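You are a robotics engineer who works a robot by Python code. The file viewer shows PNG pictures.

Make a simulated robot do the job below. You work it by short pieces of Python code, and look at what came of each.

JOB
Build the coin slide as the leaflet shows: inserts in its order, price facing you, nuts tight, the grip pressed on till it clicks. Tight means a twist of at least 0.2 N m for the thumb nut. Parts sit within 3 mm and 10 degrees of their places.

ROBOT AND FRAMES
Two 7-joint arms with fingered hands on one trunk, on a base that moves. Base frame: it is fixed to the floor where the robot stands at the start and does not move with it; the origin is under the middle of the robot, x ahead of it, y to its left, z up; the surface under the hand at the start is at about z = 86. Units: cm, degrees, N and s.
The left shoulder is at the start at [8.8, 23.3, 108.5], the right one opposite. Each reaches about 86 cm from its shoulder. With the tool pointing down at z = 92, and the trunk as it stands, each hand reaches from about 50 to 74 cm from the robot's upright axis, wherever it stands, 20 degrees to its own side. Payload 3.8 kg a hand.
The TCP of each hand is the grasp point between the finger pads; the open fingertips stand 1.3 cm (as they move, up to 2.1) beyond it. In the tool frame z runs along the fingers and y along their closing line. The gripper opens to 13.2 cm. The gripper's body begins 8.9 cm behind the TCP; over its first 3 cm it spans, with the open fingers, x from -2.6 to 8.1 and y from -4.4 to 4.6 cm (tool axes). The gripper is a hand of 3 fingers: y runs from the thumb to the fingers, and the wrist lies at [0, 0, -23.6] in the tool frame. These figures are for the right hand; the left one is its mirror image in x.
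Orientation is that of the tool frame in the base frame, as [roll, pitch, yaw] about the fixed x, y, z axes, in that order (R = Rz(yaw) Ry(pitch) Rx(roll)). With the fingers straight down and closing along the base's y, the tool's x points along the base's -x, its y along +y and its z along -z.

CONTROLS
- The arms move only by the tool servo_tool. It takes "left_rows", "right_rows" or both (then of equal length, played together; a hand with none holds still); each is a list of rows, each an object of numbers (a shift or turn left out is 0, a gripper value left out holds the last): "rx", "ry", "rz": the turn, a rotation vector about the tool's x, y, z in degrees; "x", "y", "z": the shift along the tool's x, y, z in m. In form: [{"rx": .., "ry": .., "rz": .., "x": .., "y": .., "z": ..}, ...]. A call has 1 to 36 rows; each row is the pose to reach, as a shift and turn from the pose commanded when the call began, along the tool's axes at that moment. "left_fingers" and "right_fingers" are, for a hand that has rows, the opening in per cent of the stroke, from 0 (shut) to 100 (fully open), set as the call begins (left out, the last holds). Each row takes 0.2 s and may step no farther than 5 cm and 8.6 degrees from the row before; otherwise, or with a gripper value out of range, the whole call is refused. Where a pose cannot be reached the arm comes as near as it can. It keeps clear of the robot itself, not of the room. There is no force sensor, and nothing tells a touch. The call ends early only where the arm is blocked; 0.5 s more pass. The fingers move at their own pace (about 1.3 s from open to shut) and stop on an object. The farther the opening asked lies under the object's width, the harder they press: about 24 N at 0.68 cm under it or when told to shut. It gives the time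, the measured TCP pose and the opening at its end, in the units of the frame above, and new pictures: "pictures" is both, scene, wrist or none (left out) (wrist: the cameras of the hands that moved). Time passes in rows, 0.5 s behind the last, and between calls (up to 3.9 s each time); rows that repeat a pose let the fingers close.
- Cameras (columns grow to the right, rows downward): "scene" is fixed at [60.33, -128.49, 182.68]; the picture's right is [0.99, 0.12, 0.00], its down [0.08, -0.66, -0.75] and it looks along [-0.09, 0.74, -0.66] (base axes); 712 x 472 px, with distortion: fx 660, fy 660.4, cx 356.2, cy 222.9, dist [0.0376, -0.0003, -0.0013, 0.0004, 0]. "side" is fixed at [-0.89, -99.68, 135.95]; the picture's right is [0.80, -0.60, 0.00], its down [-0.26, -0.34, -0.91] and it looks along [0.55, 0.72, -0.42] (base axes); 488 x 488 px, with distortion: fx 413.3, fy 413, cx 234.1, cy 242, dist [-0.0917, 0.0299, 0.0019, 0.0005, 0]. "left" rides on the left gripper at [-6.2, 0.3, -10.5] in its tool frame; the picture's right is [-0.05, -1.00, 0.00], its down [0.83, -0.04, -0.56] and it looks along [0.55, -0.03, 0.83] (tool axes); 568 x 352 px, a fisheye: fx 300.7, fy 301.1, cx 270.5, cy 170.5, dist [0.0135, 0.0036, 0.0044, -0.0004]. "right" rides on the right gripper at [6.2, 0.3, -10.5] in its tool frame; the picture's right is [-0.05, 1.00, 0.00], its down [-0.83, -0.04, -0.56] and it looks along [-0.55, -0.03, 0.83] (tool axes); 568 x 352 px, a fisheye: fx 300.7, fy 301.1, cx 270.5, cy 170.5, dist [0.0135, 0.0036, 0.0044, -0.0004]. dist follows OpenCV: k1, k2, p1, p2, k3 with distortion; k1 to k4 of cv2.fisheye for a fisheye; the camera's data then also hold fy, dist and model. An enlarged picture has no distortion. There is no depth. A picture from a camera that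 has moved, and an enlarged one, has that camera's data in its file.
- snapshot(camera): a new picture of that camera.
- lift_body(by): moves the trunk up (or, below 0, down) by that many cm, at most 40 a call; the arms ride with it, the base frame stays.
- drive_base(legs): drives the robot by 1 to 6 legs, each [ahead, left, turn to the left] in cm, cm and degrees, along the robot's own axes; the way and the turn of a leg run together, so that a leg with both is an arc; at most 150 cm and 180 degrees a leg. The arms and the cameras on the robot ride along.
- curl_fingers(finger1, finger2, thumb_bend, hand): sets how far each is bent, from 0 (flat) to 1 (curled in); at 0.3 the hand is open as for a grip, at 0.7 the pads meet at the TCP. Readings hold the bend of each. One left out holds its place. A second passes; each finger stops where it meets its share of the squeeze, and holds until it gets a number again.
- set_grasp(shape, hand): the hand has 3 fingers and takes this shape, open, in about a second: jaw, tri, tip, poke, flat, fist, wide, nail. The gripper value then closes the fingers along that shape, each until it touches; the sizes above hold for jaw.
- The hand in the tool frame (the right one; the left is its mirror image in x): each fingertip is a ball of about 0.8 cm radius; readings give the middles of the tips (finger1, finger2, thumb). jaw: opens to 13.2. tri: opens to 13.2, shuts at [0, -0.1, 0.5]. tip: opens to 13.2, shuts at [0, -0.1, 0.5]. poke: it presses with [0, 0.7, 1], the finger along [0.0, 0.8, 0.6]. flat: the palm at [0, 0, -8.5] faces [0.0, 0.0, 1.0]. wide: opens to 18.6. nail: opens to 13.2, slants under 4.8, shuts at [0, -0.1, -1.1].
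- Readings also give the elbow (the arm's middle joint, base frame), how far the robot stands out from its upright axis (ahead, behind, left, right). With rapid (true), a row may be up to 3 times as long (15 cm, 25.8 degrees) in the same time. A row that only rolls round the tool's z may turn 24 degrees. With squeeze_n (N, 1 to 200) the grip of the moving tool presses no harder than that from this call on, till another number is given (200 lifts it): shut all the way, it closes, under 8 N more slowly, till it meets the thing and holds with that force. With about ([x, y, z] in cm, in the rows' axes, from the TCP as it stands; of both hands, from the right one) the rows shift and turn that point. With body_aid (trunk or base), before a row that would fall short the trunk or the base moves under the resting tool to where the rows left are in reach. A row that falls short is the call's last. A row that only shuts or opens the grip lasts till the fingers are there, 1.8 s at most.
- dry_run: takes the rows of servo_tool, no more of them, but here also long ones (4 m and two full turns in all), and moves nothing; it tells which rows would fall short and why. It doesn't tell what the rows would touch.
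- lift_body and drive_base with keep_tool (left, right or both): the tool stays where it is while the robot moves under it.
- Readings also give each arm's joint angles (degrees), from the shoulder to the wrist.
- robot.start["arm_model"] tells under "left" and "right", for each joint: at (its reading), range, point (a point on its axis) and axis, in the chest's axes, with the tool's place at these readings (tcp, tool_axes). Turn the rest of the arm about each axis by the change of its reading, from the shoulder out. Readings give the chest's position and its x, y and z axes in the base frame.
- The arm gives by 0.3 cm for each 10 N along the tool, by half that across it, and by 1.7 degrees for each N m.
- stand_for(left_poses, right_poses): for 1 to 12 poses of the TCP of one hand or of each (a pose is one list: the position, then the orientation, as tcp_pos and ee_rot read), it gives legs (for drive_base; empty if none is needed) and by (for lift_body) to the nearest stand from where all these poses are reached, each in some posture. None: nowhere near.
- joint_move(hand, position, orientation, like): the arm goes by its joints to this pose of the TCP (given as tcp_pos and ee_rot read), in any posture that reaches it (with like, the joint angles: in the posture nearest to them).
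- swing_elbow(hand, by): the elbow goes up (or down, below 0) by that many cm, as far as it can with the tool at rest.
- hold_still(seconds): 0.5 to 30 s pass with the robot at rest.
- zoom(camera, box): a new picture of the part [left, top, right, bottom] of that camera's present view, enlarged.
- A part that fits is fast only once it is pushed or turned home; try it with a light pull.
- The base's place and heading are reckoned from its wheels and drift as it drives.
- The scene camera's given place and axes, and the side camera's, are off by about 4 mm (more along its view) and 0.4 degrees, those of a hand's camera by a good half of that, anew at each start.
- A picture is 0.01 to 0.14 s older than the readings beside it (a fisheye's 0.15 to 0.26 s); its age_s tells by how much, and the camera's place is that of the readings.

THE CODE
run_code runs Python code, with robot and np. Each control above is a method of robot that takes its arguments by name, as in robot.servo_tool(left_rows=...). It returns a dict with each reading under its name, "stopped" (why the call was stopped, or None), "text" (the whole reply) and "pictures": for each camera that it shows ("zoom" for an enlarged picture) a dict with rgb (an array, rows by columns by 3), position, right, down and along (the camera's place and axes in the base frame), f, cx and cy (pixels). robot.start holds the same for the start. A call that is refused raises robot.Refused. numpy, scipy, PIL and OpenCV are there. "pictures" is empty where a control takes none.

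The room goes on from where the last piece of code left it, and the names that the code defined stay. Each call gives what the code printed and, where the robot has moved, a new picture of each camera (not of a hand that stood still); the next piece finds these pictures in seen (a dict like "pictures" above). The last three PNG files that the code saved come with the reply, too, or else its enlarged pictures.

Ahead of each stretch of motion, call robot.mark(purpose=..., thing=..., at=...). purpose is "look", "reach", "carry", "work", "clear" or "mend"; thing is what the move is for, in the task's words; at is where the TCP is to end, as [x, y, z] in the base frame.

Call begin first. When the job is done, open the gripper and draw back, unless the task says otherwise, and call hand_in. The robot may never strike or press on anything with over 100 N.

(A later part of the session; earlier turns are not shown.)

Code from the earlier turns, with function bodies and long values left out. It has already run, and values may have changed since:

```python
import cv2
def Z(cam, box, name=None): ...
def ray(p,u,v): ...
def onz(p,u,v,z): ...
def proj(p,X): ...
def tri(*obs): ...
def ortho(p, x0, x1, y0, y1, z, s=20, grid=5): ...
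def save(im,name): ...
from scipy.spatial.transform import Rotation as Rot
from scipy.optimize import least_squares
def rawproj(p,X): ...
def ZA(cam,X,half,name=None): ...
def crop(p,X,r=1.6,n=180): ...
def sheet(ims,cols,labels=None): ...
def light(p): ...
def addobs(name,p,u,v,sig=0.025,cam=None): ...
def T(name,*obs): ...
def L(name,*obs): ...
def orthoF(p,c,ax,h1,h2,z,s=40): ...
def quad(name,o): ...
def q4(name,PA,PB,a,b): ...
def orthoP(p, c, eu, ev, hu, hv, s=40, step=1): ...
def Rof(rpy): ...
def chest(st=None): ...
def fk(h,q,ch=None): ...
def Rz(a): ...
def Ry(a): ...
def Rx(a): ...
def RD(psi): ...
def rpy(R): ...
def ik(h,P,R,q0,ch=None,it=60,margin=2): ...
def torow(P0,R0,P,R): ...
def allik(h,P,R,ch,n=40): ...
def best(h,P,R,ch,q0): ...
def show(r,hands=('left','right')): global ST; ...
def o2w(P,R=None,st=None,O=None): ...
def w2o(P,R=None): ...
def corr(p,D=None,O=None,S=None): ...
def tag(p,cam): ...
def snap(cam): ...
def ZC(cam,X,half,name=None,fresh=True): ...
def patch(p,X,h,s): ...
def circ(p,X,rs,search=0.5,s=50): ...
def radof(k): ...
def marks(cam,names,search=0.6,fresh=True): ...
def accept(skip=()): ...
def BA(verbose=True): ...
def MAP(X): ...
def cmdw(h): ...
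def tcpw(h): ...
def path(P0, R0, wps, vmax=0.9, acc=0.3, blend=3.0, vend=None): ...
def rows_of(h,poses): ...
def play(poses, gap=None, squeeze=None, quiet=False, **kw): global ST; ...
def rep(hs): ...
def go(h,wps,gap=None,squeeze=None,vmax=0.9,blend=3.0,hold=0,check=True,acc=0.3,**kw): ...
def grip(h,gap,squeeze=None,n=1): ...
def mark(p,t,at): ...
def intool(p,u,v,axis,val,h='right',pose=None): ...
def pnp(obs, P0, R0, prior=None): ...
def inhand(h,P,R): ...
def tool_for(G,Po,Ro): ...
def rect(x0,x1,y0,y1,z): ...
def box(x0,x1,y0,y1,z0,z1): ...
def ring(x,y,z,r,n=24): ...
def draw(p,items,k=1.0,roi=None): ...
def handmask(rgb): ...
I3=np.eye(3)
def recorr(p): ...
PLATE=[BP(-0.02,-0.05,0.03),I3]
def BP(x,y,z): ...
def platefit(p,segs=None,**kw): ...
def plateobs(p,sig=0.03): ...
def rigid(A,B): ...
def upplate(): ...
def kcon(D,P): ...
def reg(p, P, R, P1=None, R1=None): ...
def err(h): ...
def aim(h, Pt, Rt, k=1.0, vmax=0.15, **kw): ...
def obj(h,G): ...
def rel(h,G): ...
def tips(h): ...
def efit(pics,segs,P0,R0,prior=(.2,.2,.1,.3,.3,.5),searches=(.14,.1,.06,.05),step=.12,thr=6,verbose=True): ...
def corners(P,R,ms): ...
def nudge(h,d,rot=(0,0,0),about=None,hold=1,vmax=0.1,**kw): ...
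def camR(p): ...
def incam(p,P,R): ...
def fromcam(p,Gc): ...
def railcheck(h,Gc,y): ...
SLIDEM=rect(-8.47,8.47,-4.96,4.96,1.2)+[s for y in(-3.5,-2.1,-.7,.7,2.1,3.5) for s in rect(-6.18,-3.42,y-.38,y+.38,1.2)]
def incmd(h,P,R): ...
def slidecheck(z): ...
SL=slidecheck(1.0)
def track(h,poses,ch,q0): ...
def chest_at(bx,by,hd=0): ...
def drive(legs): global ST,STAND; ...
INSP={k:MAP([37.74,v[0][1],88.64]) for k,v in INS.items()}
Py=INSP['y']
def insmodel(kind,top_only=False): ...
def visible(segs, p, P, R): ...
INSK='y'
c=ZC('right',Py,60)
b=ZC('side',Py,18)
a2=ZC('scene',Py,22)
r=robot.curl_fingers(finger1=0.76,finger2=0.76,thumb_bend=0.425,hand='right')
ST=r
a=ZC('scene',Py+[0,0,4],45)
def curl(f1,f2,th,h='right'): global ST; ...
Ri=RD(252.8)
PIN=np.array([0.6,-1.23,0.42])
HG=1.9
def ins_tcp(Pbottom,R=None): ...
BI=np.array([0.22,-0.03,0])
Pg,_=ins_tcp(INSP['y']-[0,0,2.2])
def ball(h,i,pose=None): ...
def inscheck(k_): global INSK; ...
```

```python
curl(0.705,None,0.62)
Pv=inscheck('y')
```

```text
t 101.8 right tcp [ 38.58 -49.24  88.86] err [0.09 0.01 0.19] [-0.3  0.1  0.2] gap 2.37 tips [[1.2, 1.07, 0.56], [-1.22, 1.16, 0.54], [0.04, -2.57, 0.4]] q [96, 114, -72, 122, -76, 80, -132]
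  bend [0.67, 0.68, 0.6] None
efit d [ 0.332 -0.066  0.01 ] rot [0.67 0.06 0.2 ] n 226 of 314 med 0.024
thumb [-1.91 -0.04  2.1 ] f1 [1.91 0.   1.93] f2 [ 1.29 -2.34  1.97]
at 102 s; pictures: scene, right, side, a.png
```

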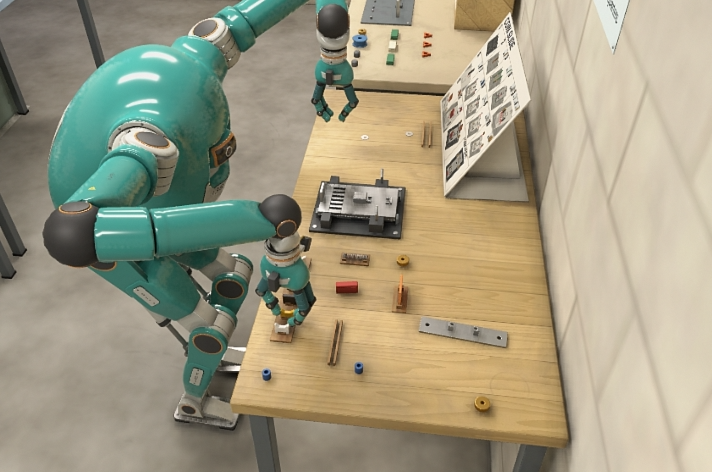

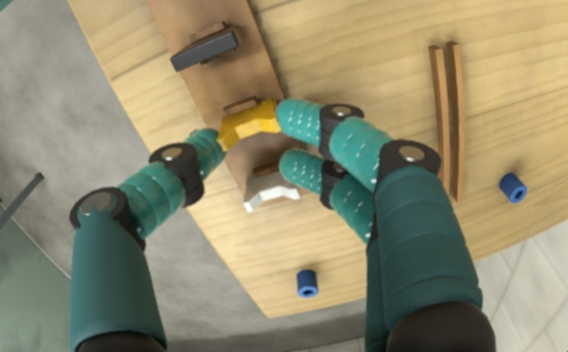

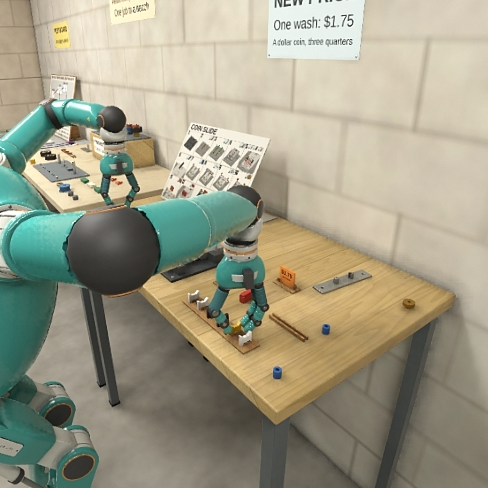

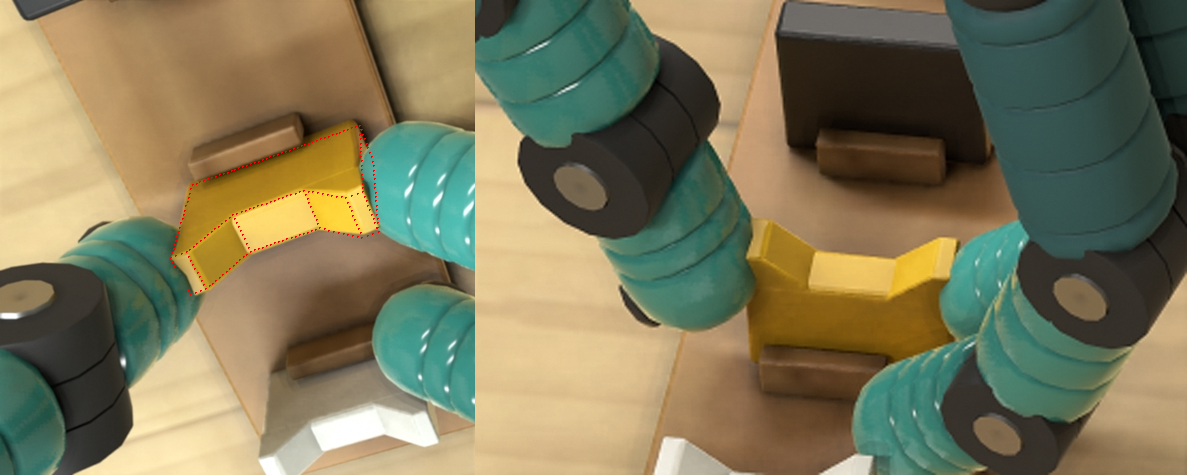

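```python
GI=incmd('right',Pv+(cmdw('right')[0]+BI*0+[0.1,0,0.15]-tcpw('right')[0])-[0.1,0,0.15],I3); print(GI[0])
def fitslide(extra=()):
    a=ZC('scene',BP(-2,0,2),40); b=ZC('side',BP(-2,0,2),28)
    P,R=efit([a,b]+list(extra),SLIDEM,SL[0],SL[1],prior=(.15,.15,.05,.1,.1,.5),searches=(.14,.1,.06,.05)); print('slide',(P-PLATE[0]).round(3),rpy(PLATE[1].T@R).round(2)); return P,R,a,b
SL=(BP(0,0,1.0),PLATE[1]); P,R,a,b=fitslide(); SL=(P,Rz(rpy(R)[2]))
def SP(x,y,z): return SL[0]+SL[1]@np.array([x,y,z+1.2])     # z from the slide's top
mark('carry','yellow insert',SP(-3.8,2.6,2))
Pc,Rc=cmdw('right'); Pt,Rt=tool_for(GI,SP(-4.8,3.5,0.55),SL[1])
go('right',[(Pc+[0,0,1.2],Rc,0.2),(Pc+[0.5,1,6],Rc),(Pt+[0,-1,3.8],Rt),(Pt,Rt,0.25)],blend=2,hold=3)
def slotcheck(k_,y,z,Gc=None):
    global INSK; INSK=k_; X=SP(-4.8,y,1)
    c=ZC('right',X,75); l=ZC('left',X,22); b=ZC('side',X,14); a=ZC('scene',X,20)
    lw=ZC('left',SP(-4,0,0),45,fresh=False)
    kw=dict(searches=(.25,.18,.1,.06,.05),thr=3,verbose=False)
    SLOTS=SLIDEM+[([x,-4.96,1.2],[x,4.96,1.2]) for x in(-6.2,-3.42)]
    c=reg(c,*efit([c],SLOTS,*SL,prior=(.2,.2,.15,.15,.15,.3),**kw),*SL); l=reg(l,*efit([lw],SLOTS,*SL,prior=(.2,.2,.2,.15,.15,.3),**kw),*SL)
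    P,R=(SP(-4.8,y,z),SL[1]) if Gc is None else fromcam(c,Gc)
    for it,sr in enumerate(((.3,.2,.14),(.1,.07,.05))):
        P,R=efitm([(p,visible(insmodel(k_),p,P,R)) for p in(c,l,b,a)],P,R,prior=(.2,.2,.2,5,3,2),searches=sr,thr=3,step=.06,verbose=it==1)
    d=SL[1].T@(P-SP(-4.8,y,0)); print('insert bottom rel slot',d.round(3),'rpy',rpy(SL[1].T@R).round(1))
    ims=[draw(p,[(visible(insmodel(k_),p,P,R),P,R,(255,0,0)),(rect(-6.18,-3.42,y-.38,y+.38,1.2),*SL,(0,0,255))],440/p['rgb'].shape[0]) for p in (c,l,b,a)]
    ims[3]=ims[3][:,110:550]; save(np.vstack([np.hstack(ims[:2]),np.hstack(ims[2:])]),'a.png'); return P,R,incam(c,P,R),d
def efitm(items,P0,R0,prior,searches,step=.12,thr=6,verbose=True):
    x=np.zeros(6); pre=[]
    for p,segs in items:
        M=[];Dv=[]
        for a,b in segs:
            a=np.array(a,float);b=np.array(b,float);L=np.linalg.norm(b-a);n=max(1,int(L/step))
            for t in (np.arange(n)+.5)/n: M.append(a+t*(b-a));Dv.append((b-a)/L)
        f=cv2.GaussianBlur(p['rgb'].astype(np.float32),(0,0),max(1.0,0.015*p['f']/((P0-p['position'])@p['along']))); pre.append((p,np.array(M),np.array(Dv),cv2.Sobel(f,cv2.CV_32F,1,0)/8,cv2.Sobel(f,cv2.CV_32F,0,1)/8,handmask(p['rgb'])))
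    def pose(x): return P0+x[:3],Rot.from_rotvec(np.radians(x[3:])).as_matrix()@R0
    for sr in searches:
        P,R=pose(x); data=[]
        for p,M,Dv,gx,gy,hm in pre:
            X=P+M@R.T; uv=proj(p,X); tg=proj(p,X+0.01*Dv@R.T)-uv; tg/=np.linalg.norm(tg,axis=1)[:,None]+1e-9; nr=np.stack([-tg[:,1],tg[:,0]],1)
            dep=(X-p['position'])@p['along']; sc=p['f']/np.maximum(dep,1); H,W=gx.shape[:2]
            ok=(uv[:,0]>4)&(uv[:,0]<W-5)&(uv[:,1]>4)&(uv[:,1]<H-5)&(dep>1); ok[ok]&=~hm[uv[ok,1].astype(int),uv[ok,0].astype(int)]
            if not ok.any(): continue
            o=np.linspace(-1,1,21)[None]*np.maximum(sr*sc[ok],2)[:,None]; U=(uv[ok,0,None]+o*nr[ok,0,None]).astype(np.float32); V=(uv[ok,1,None]+o*nr[ok,1,None]).astype(np.float32)
            g=np.linalg.norm(cv2.remap(gx,U,V,cv2.INTER_LINEAR)*nr[ok,0,None,None]+cv2.remap(gy,U,V,cv2.INTER_LINEAR)*nr[ok,1,None,None],axis=2)*np.maximum(1,sc[ok]/50)[:,None]
            j=(g*(1-0.4*np.linspace(-1,1,21)**2)).argmax(1); i=np.arange(len(j)); good=(j>0)&(j<20)&(g[i,j]>thr); jj=np.clip(j,1,19)
            dj=0.5*(g[i,jj-1]-g[i,jj+1])/(g[i,jj-1]-2*g[i,jj]+g[i,jj+1]-1e-9); off=o[i,jj]+np.clip(dj,-1,1)*(o[:,1]-o[:,0])
            idx=np.where(ok)[0][good]
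            if len(idx): data.append((p,M[idx],uv[idx]+off[good,None]*nr[idx],nr[idx],sc[idx]))
        def res(x):
            P,R=pose(x); return np.concatenate([np.sum((proj(p,P+M@R.T)-q)*n,1)/s for p,M,q,n,s in data])
        w0=np.sqrt(step/0.7)/0.03
        def f(x):
            r=res(x); c_=max(0.03,sr/3); r=np.sign(r)*c_*np.sqrt(np.log1p((r/c_)**2)); return np.concatenate([r*w0,x/np.array(prior)])
        x=least_squares(f,x).x
    if verbose: print('efitm n',[len(d[1]) for d in data],'med',np.median(np.abs(res(x))).round(3))
    return pose(x)
Po,Ro,Gc,d=slotcheck('y',3.5,0.55)
```

```text
[ 0.631 -0.758  2.499]
efit d [-0.036  0.049  0.009] rot [ 0.11  0.03 -0.1 ] n 646 of 1588 med 0.013
slide [-0.036  0.049  1.009] [ 0.11  0.03 -0.1 ]
t 105.7 right tcp [ 43.67 -12.31  91.93] err [ 0.22 -0.05  0.05] [-0.3 -0.1  0.5] gap 2.36 tips [[1.24, 1.18, 0.69], [-1.22, 1.16, 0.54], [-0.07, -2.54, 0.4]] q [119, 51, -72, 111, -79, 92, -76]
efitm n [213, 222, 196, 185] med 0.019
insert bottom rel slot [ 0.109 -0.133  0.716] rpy [0.8 4.4 1.5]
at 106 s; pictures: scene, right, side, a.png
```

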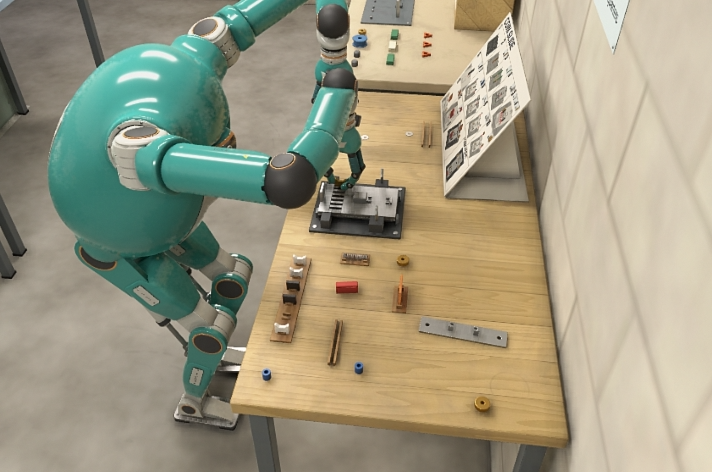

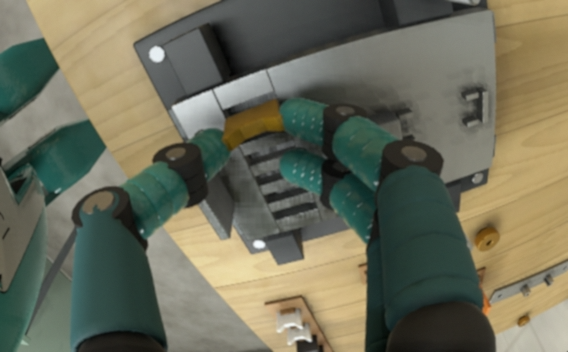

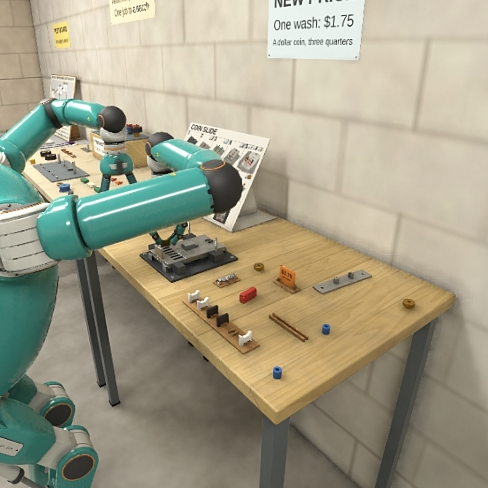

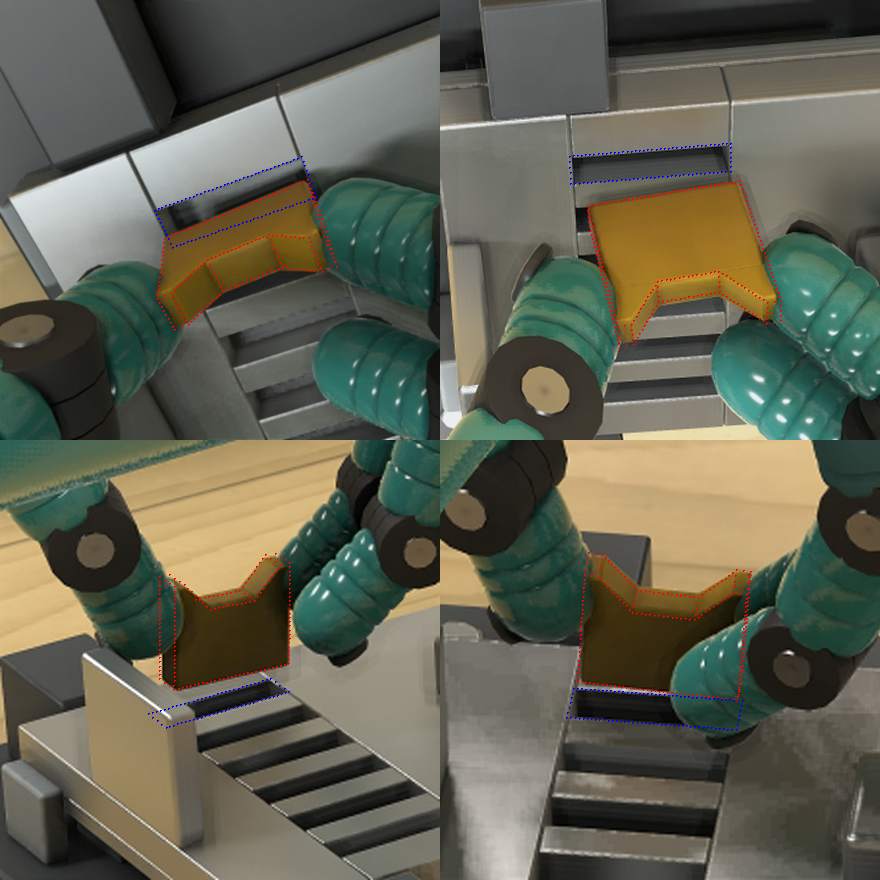

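```python
def correct(Po,Ro,y,z,pitch=None,xo=-0.01,hold=3,vmax=0.08):
    r_=rpy(SL[1].T@Ro); Rt=SL[1]@Ry(r_[1] if pitch is None else pitch)@Rx(r_[0]*0.3)
    G=incmd('right',Po,Ro); Pt,Rt=tool_for(G,SP(-4.8+xo,y,z),Rt); go('right',[(Pt,Rt)],vmax=vmax,check=False,hold=hold)
correct(Po,Ro,3.5,0.2,pitch=3)
Po,Ro,Gc,d=slotcheck('y',3.5,0.2,Gc)
```

```text
t 107.2 right tcp [ 43.39 -12.1   91.68] err [0.14 0.01 0.3 ] [ 0.1 -0.3  0. ] gap 2.36 tips [[1.24, 1.18, 0.69], [-1.22, 1.16, 0.54], [-0.07, -2.54, 0.4]] q [119, 50, -73, 112, -81, 92, -73]
efitm n [214, 221, 161, 187] med 0.016
insert bottom rel slot [-0.074  0.074  0.272] rpy [ 1.1  2.7 -0.3]
at 107 s; pictures: scene, right, side, a.png
```

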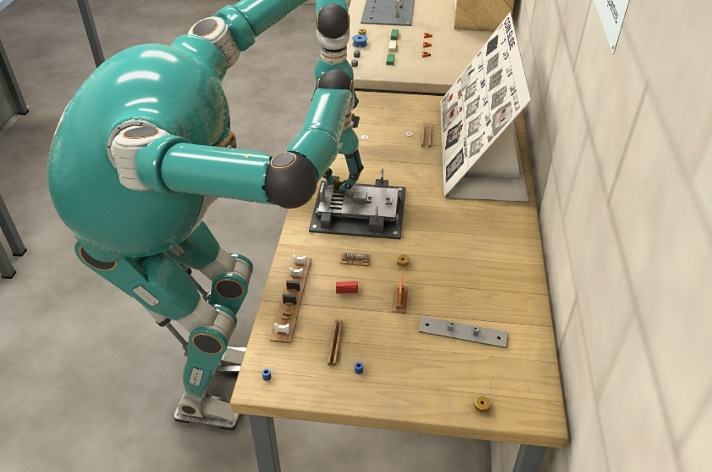

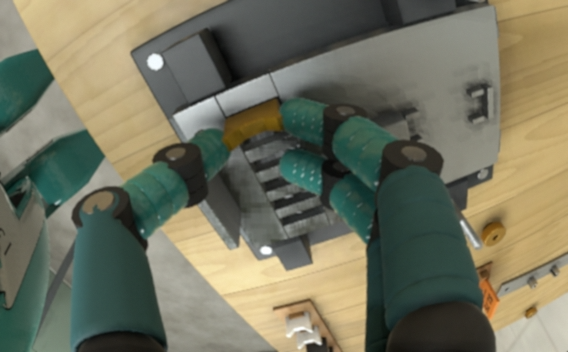

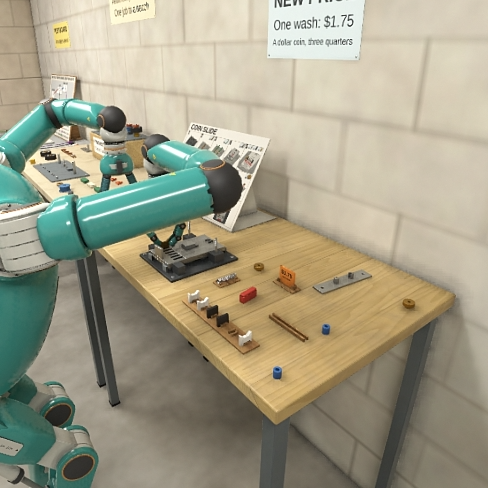

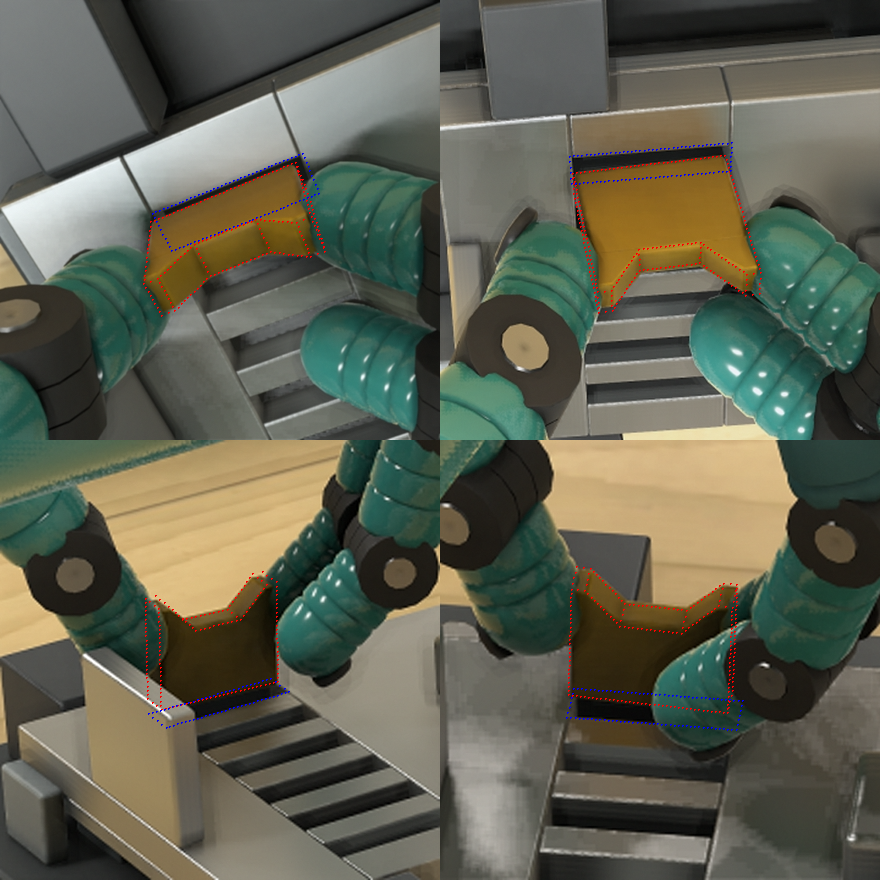

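```python
def dive(d,depth,xo=-0.01,hold=2):
    Pc,Rc=cmdw('right'); s=SL[1]@np.array([xo-d[0],-d[1],0])
    zs=[-(d[2]-0.15)*0.7]+list(np.linspace(-(d[2]-0.05),-(d[2]+depth),max(3,int(depth/0.17)+1)))
    ps=[(Pc+s+[0,0,z],Rc) for z in zs]; return play({'right':ps+[ps[-1]]*hold})
dive(d,0.6)
Po,Ro,Gc2,d=slotcheck('y',3.5,-0.5,Gc)
```

```text
t 108.7 right tcp [ 43.27 -12.32  90.53] err [-0.05 -0.13  0.02] [-0.  -0.3  0. ] gap 2.36 tips [[1.24, 1.18, 0.69], [-1.22, 1.16, 0.54], [-0.07, -2.54, 0.4]] q [118, 50, -73, 113, -82, 91, -73]
efitm n [208, 204, 145, 163] med 0.019
insert bottom rel slot [-0.074 -0.15  -0.616] rpy [-2.9  3.6 -1.5]
at 109 s; pictures: scene, right, side, a.png
```

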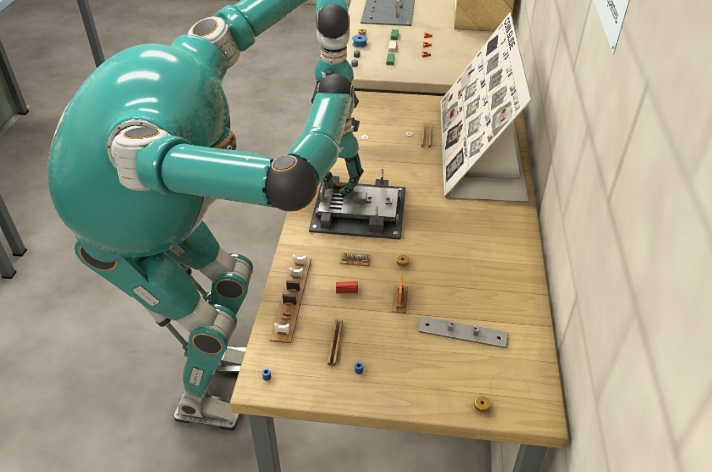

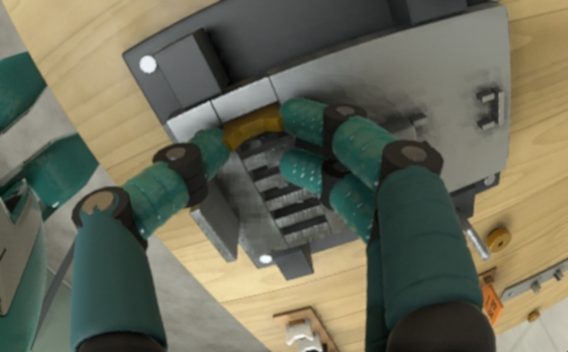

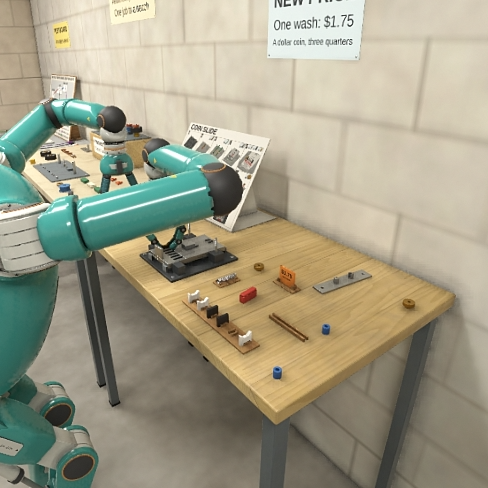

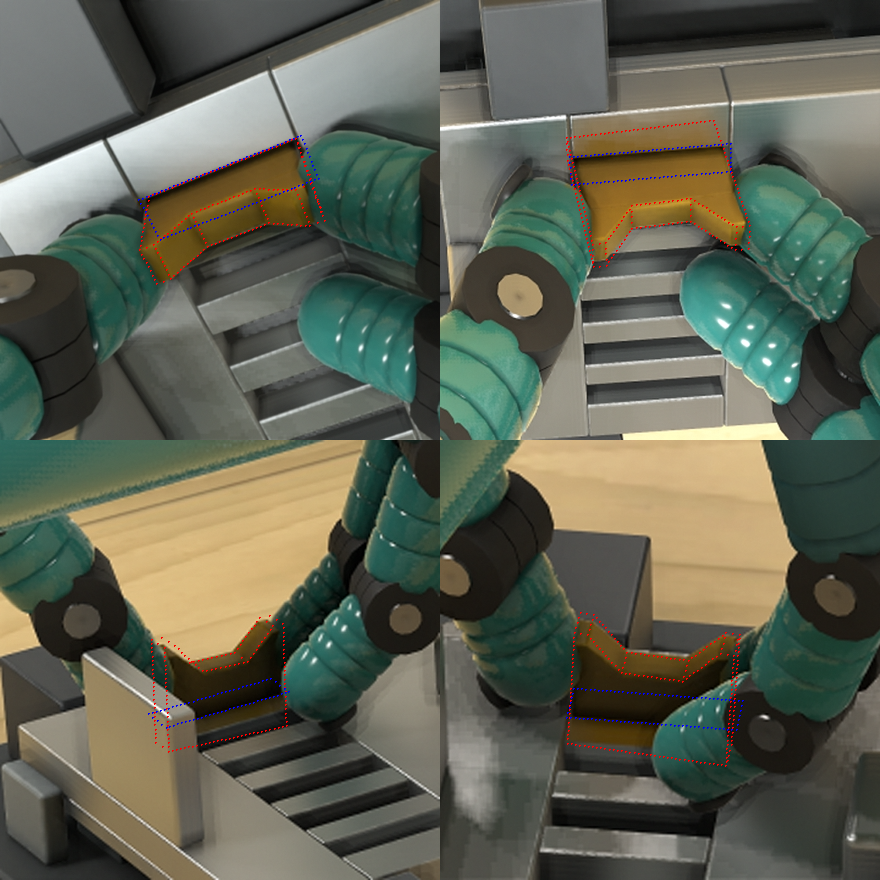

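```python
def release_and_next(knext,label,f1=0.675,th=0.545):
    mark('clear','insert',cmdw('right')[0]+[0,0,4])
    curl(f1,None,th)
    Pc,Rc=cmdw('right'); Pg,_=ins_tcp(INSP[knext]-[0,0,2.2]); Pg=Pg-BI
    mark('reach',label,Pg)
    go('right',[(Pc+[0,0,1.6],Rc,0.3),([Pc[0],Pc[1]-1,95],Rc),(Pg+[0,0.5,5.2],Ri),(Pg+[0,0,2],Ri,0.5),(Pg,Ri,0.25)],blend=1.5,squeeze=12,hold=3,acc=0.35)
    return inscheck(knext)
BI=np.array([0.1,0.0,0.1]); HG=1.9
Pv=release_and_next('b2','black insert')
b=ZC('side',SP(-4.8,0,1),16); INSK='y'; save(draw(b,[(visible(insmodel('y'),b,SP(-4.8,3.5,-0.9),SL[1]),SP(-4.8,3.5,-0.9),SL[1],(255,0,0))]),'b.png')
```

```text
t 109.7 right tcp [ 43.27 -12.32  90.55] err [-0.05 -0.13  0.04] [-0.  -0.3  0. ] gap 3.54 tips [[1.16, 1.46, 0.62], [-1.22, 1.16, 0.54], [-0.03, -3.48, 0.43]] q [118, 50, -73, 113, -82, 91, -73]
  bend [0.66, 0.68, 0.54] None
t 113.2 right tcp [ 38.7  -45.56  88.83] err [0.1  0.12 0.26] [-0.1 -0.5  0. ] gap 3.55 tips [[1.16, 1.46, 0.62], [-1.22, 1.16, 0.54], [-0.03, -3.48, 0.43]] q [94, 111, -68, 126, -77, 80, -124]
efit d [ 0.084  0.107 -0.04 ] rot [-0.12  0.02  0.13] n 222 of 264 med 0.008
thumb [-2.42  0.08  2.06] f1 [ 2.65 -0.24  1.91] f2 [ 1.66 -2.43  1.99]
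at 113 s; pictures: scene, right, side, a.png, b.png
```

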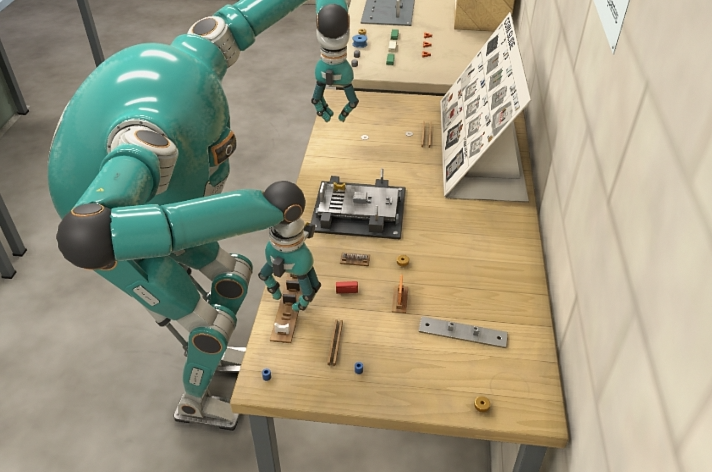

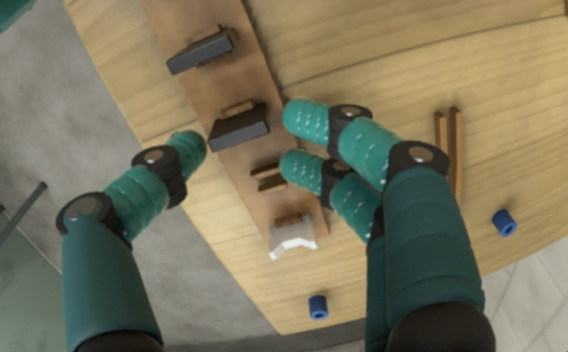

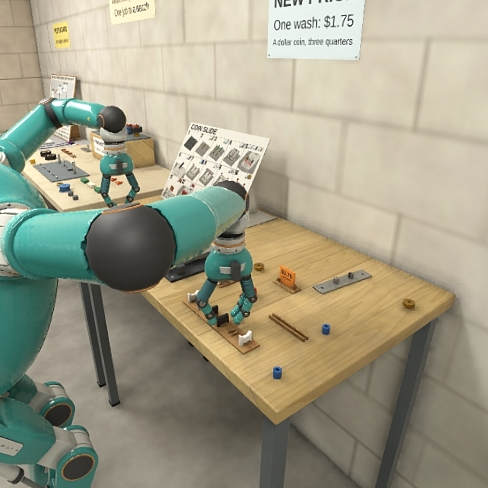

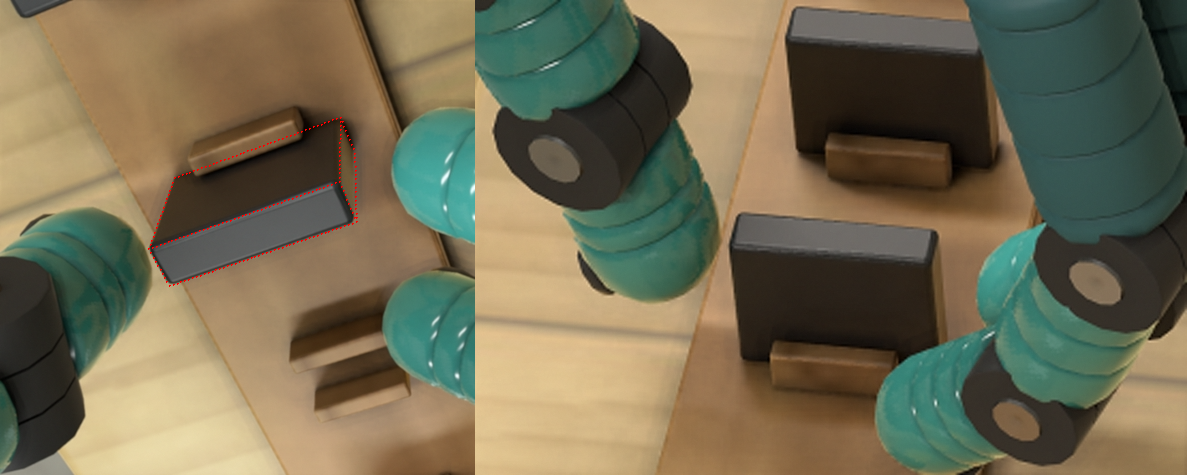

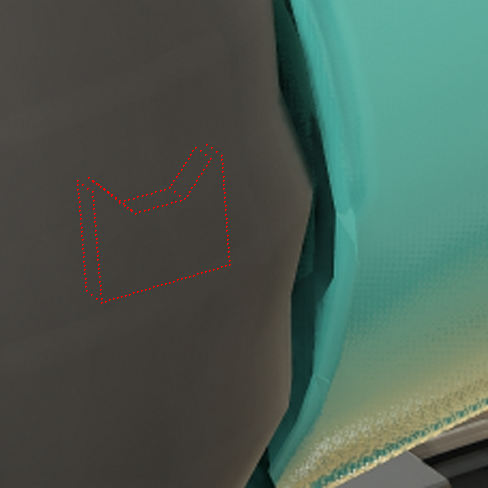

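```python
nudge('right',[0,0.04,-0.13],hold=0)
curl(0.74,None,0.578)
Pv=inscheck('b2')
l=ZC('left',SP(-4.8,2,1),25); INSK='y'; l=reg(l,*efit([l],SLIDEM,*SL,prior=(.2,.2,.2,.15,.15,.3),searches=(.25,.18,.1,.06),thr=3),*SL)
save(draw(l,[(visible(insmodel('y'),l,SP(-4.8,3.5,-0.9),SL[1]),SP(-4.8,3.5,-0.9),SL[1],(255,0,0))],0.7),'b.png')
```

```text
t 113.9 right tcp [ 38.66 -45.68  88.62] err [ 0.06 -0.03  0.18] [-0.1 -0.5  0. ] gap 3.55 tips [[1.16, 1.46, 0.62], [-1.22, 1.16, 0.54], [-0.03, -3.48, 0.43]] q [94, 111, -68, 126, -77, 79, -123]
t 115.0 right tcp [ 38.63 -45.58  88.55] err [0.03 0.07 0.11] [-0.1 -0.5  0. ] gap 2.33 tips [[1.1, 0.54, 0.29], [-1.22, 1.16, 0.54], [0.02, -3.2, 0.37]] q [94, 111, -68, 126, -77, 79, -123]
  bend [0.72, 0.68, 0.56] None
efit d [-0.046  0.163 -0.013] rot [-0.5  -0.01  0.07] n 123 of 264 med 0.007
thumb [-2.08 -0.03  1.81] f1 [ 1.81 -0.1   1.93] f2 [ 1.72 -2.5   1.68]
efit d [0.023 0.131 0.12 ] rot [-0.03  0.02  0.04] n 427 of 794 med 0.013
at 115 s; pictures: scene, right, side, a.png, b.png
```

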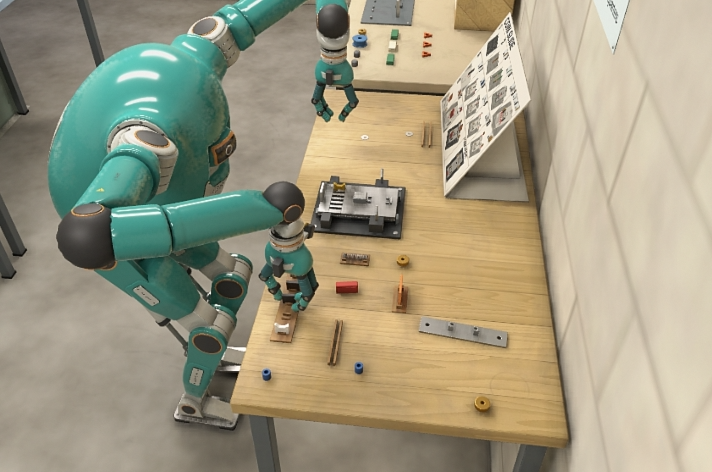

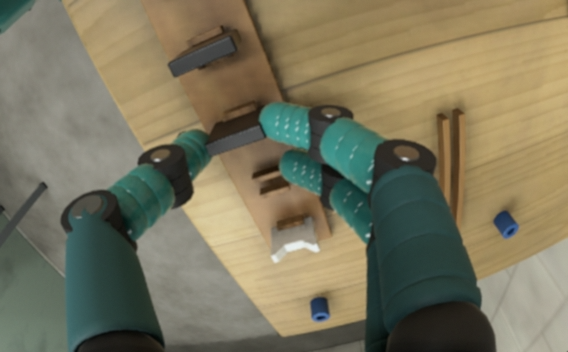

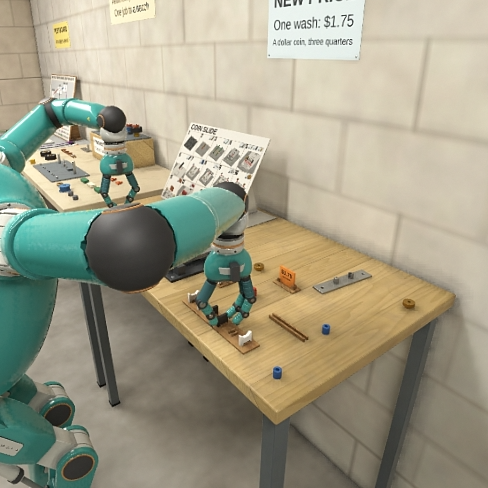

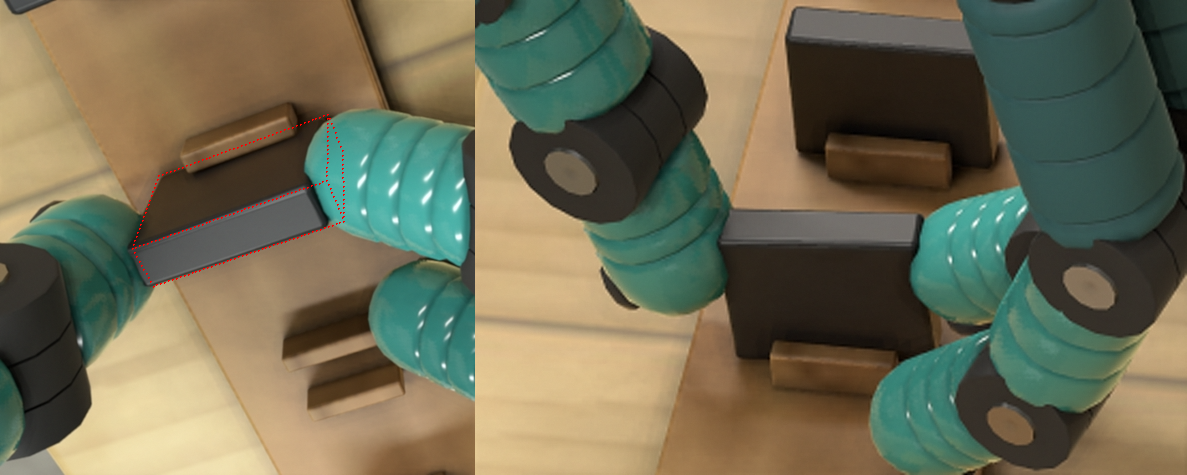

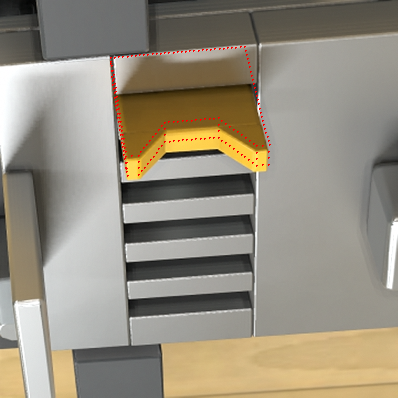

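```python
def heldfit(k_):
    global INSK; INSK=k_; P=INSP[k_]-[0,0,2.2]; R=I3
    c=ZC('right',INSP[k_],70); a=ZC('scene',INSP[k_],20); b=ZC('side',INSP[k_],14)
    for it,sr in enumerate(((.35,.25,.18),(.12,.07,.05))):
        P,R=efitm([(p,visible(insmodel(k_),p,P,R)) for p in(c,a,b)],P,R,prior=(.2,.2,.15,3,5,2),searches=sr,thr=2,step=.06,verbose=it==1)
    print('held',(P-INSP[k_]+[0,0,2.2]).round(2),rpy(R).round(1)); return P,R,incam(c,P,R)
def carry_insert(k_,y,label,pitch=1.0):
    P,R,Gc=heldfit(k_); G=incmd('right',P,R)
    Pc,Rc=cmdw('right'); Pt,Rt=tool_for(G,SP(-4.8-0.05,y+0.03,0.5),SL[1]@Ry(pitch)@Rx(rpy(R)[0])@Rz(-0.5))
    mark('carry',label,Pt-[0,0,1])
    go('right',[(Pc+[0,0,1.2],Rc,0.2),(Pc+[0.5,1,6],Rc),(Pt+[0,-0.7,4.2],Rt),(Pt+[0,0,1.5],Rt,0.4),(Pt,Rt,0.2)],blend=1.5,hold=3)
    return slotcheck(k_,y,0.5,Gc)
Po,Ro,Gc,d=carry_insert('b2',2.1,'black insert',0.5)
```

```text
efitm n [146, 154, 146] med 0.012
held [-0.09  0.05 -0.03] [-3.2 -2.6  1. ]
t 118.7 right tcp [ 43.93 -13.74  91.41] err [0.   0.03 0.01] [-0.1 -0.1 -0.1] gap 2.31 tips [[1.23, 0.63, 0.42], [-1.22, 1.16, 0.54], [-0.02, -3.13, 0.4]] q [118, 53, -72, 109, -77, 93, -78]
efitm n [149, 117, 169, 122] med 0.012
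insert bottom rel slot [ 0.01  -0.123  0.534] rpy [0.1 2.9 1.3]
at 119 s; pictures: scene, right, side, a.png
```

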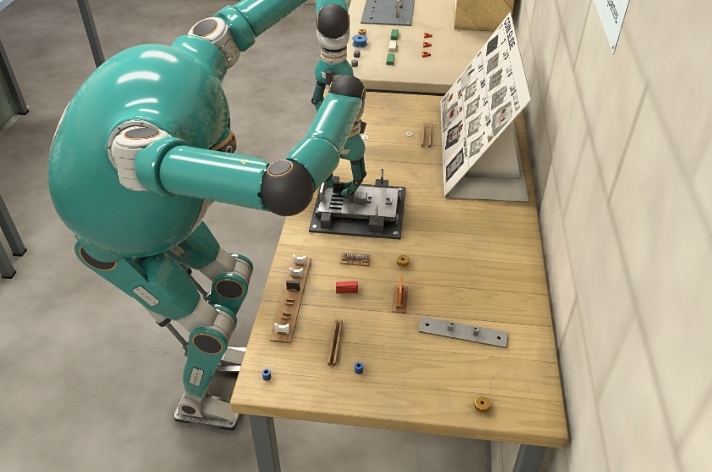

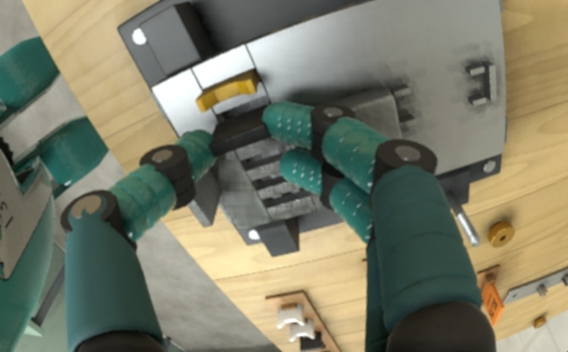

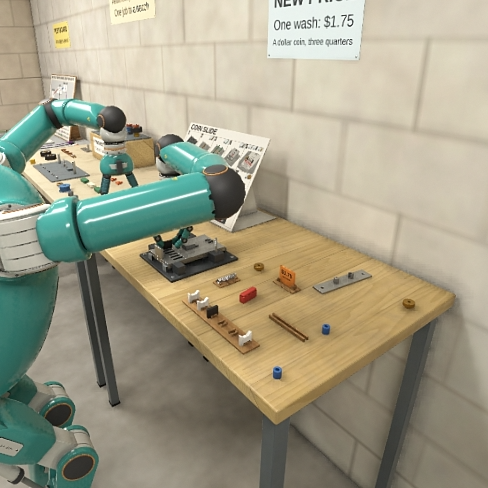

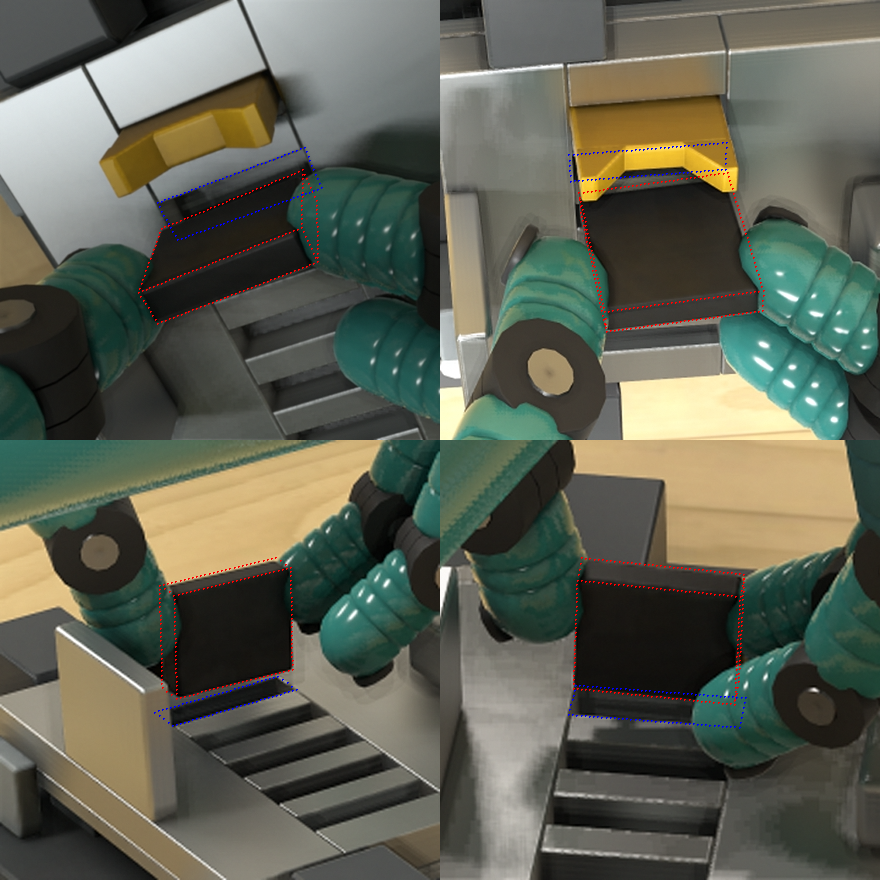

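```python
def enter(d,depth=0.12,xo=-0.01,gain=0.9,yaw=0):
    Pc,Rc=cmdw('right'); s=SL[1]@np.array([xo-d[0],-d[1],0])*gain
    if yaw: Q=Rz(yaw); piv=Pc+Rc@PIN; Pc=piv+Q@(Pc-piv); Rc=Q@Rc
    zs=[-(d[2]-0.25)*0.6,-(d[2]-0.2),-(d[2]-0.05),-(d[2]+depth)]
    ps=[(Pc+s+[0,0,z],Rc) for z in zs]; return play({'right':ps+[ps[-1]]*3})
enter(d,yaw=-0.7)
Po,Ro,Gc2,d=slotcheck('b2',2.1,-0.1,Gc)
```

```text
t 120.2 right tcp [ 44.01 -13.69  90.91] err [ 0.11 -0.02  0.16] [ 0.  -0.1  0.1] gap 2.31 tips [[1.23, 0.63, 0.42], [-1.22, 1.16, 0.54], [-0.02, -3.13, 0.4]] q [117, 52, -72, 109, -78, 92, -78]
efitm n [148, 126, 141, 116] med 0.014
insert bottom rel slot [ 0.037  0.054 -0.087] rpy [2.8 2.  0.3]
at 120 s; pictures: scene, right, side, a.png
```

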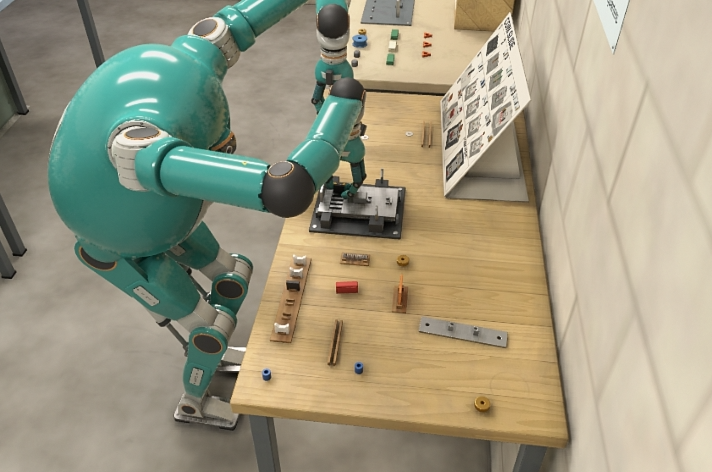

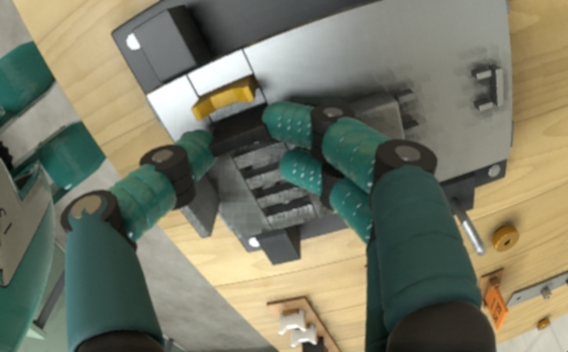

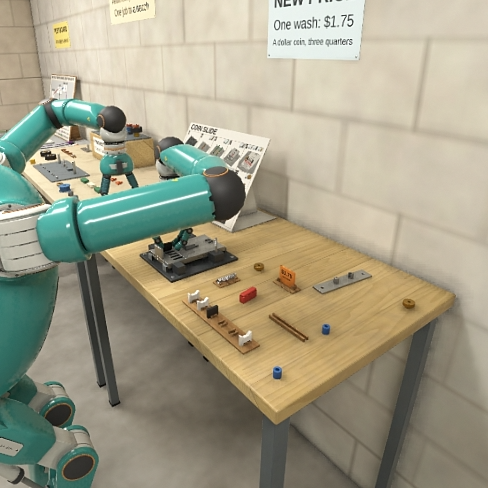

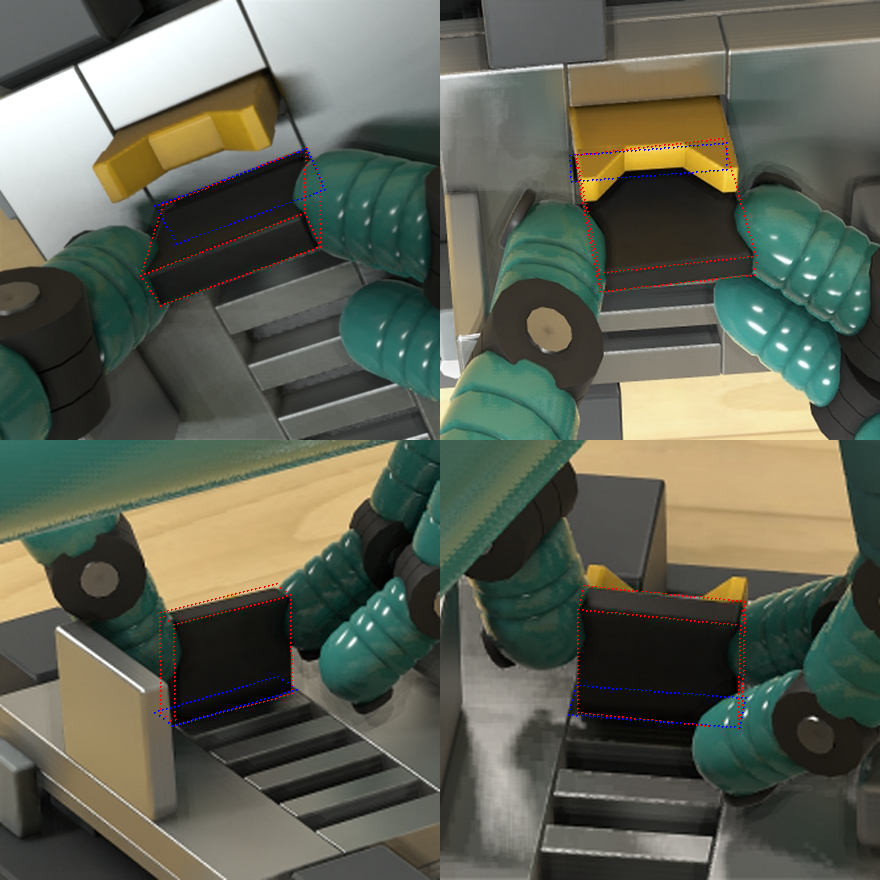

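```python
def deeper(dz,s=(0,0)):
    Pc,Rc=cmdw('right'); s=np.array([s[0],s[1],0]); n=max(2,int(dz/0.15)); ps=[(Pc+s+[0,0,-dz*(i+1)/n],Rc) for i in range(n)]; return play({'right':ps+[ps[-1]]*2})
deeper(0.36,(-0.02,-0.03))
Po,Ro,Gc2,d=slotcheck('b2',2.1,-0.4,Gc)
```

```text
t 121.5 right tcp [ 43.99 -13.69  90.54] err [0.11 0.01 0.15] [-0.   0.1  0. ] gap 2.41 tips [[1.13, 0.33, 0.23], [-1.23, 1.13, 0.53], [-0.04, -3.33, 0.59]] q [117, 52, -73, 109, -78, 91, -78]
efitm n [140, 121, 149, 138] med 0.016
insert bottom rel slot [-0.011 -0.102 -0.48 ] rpy [-5.1 -3.4  0.4]
at 121 s; pictures: scene, right, side, a.png
```

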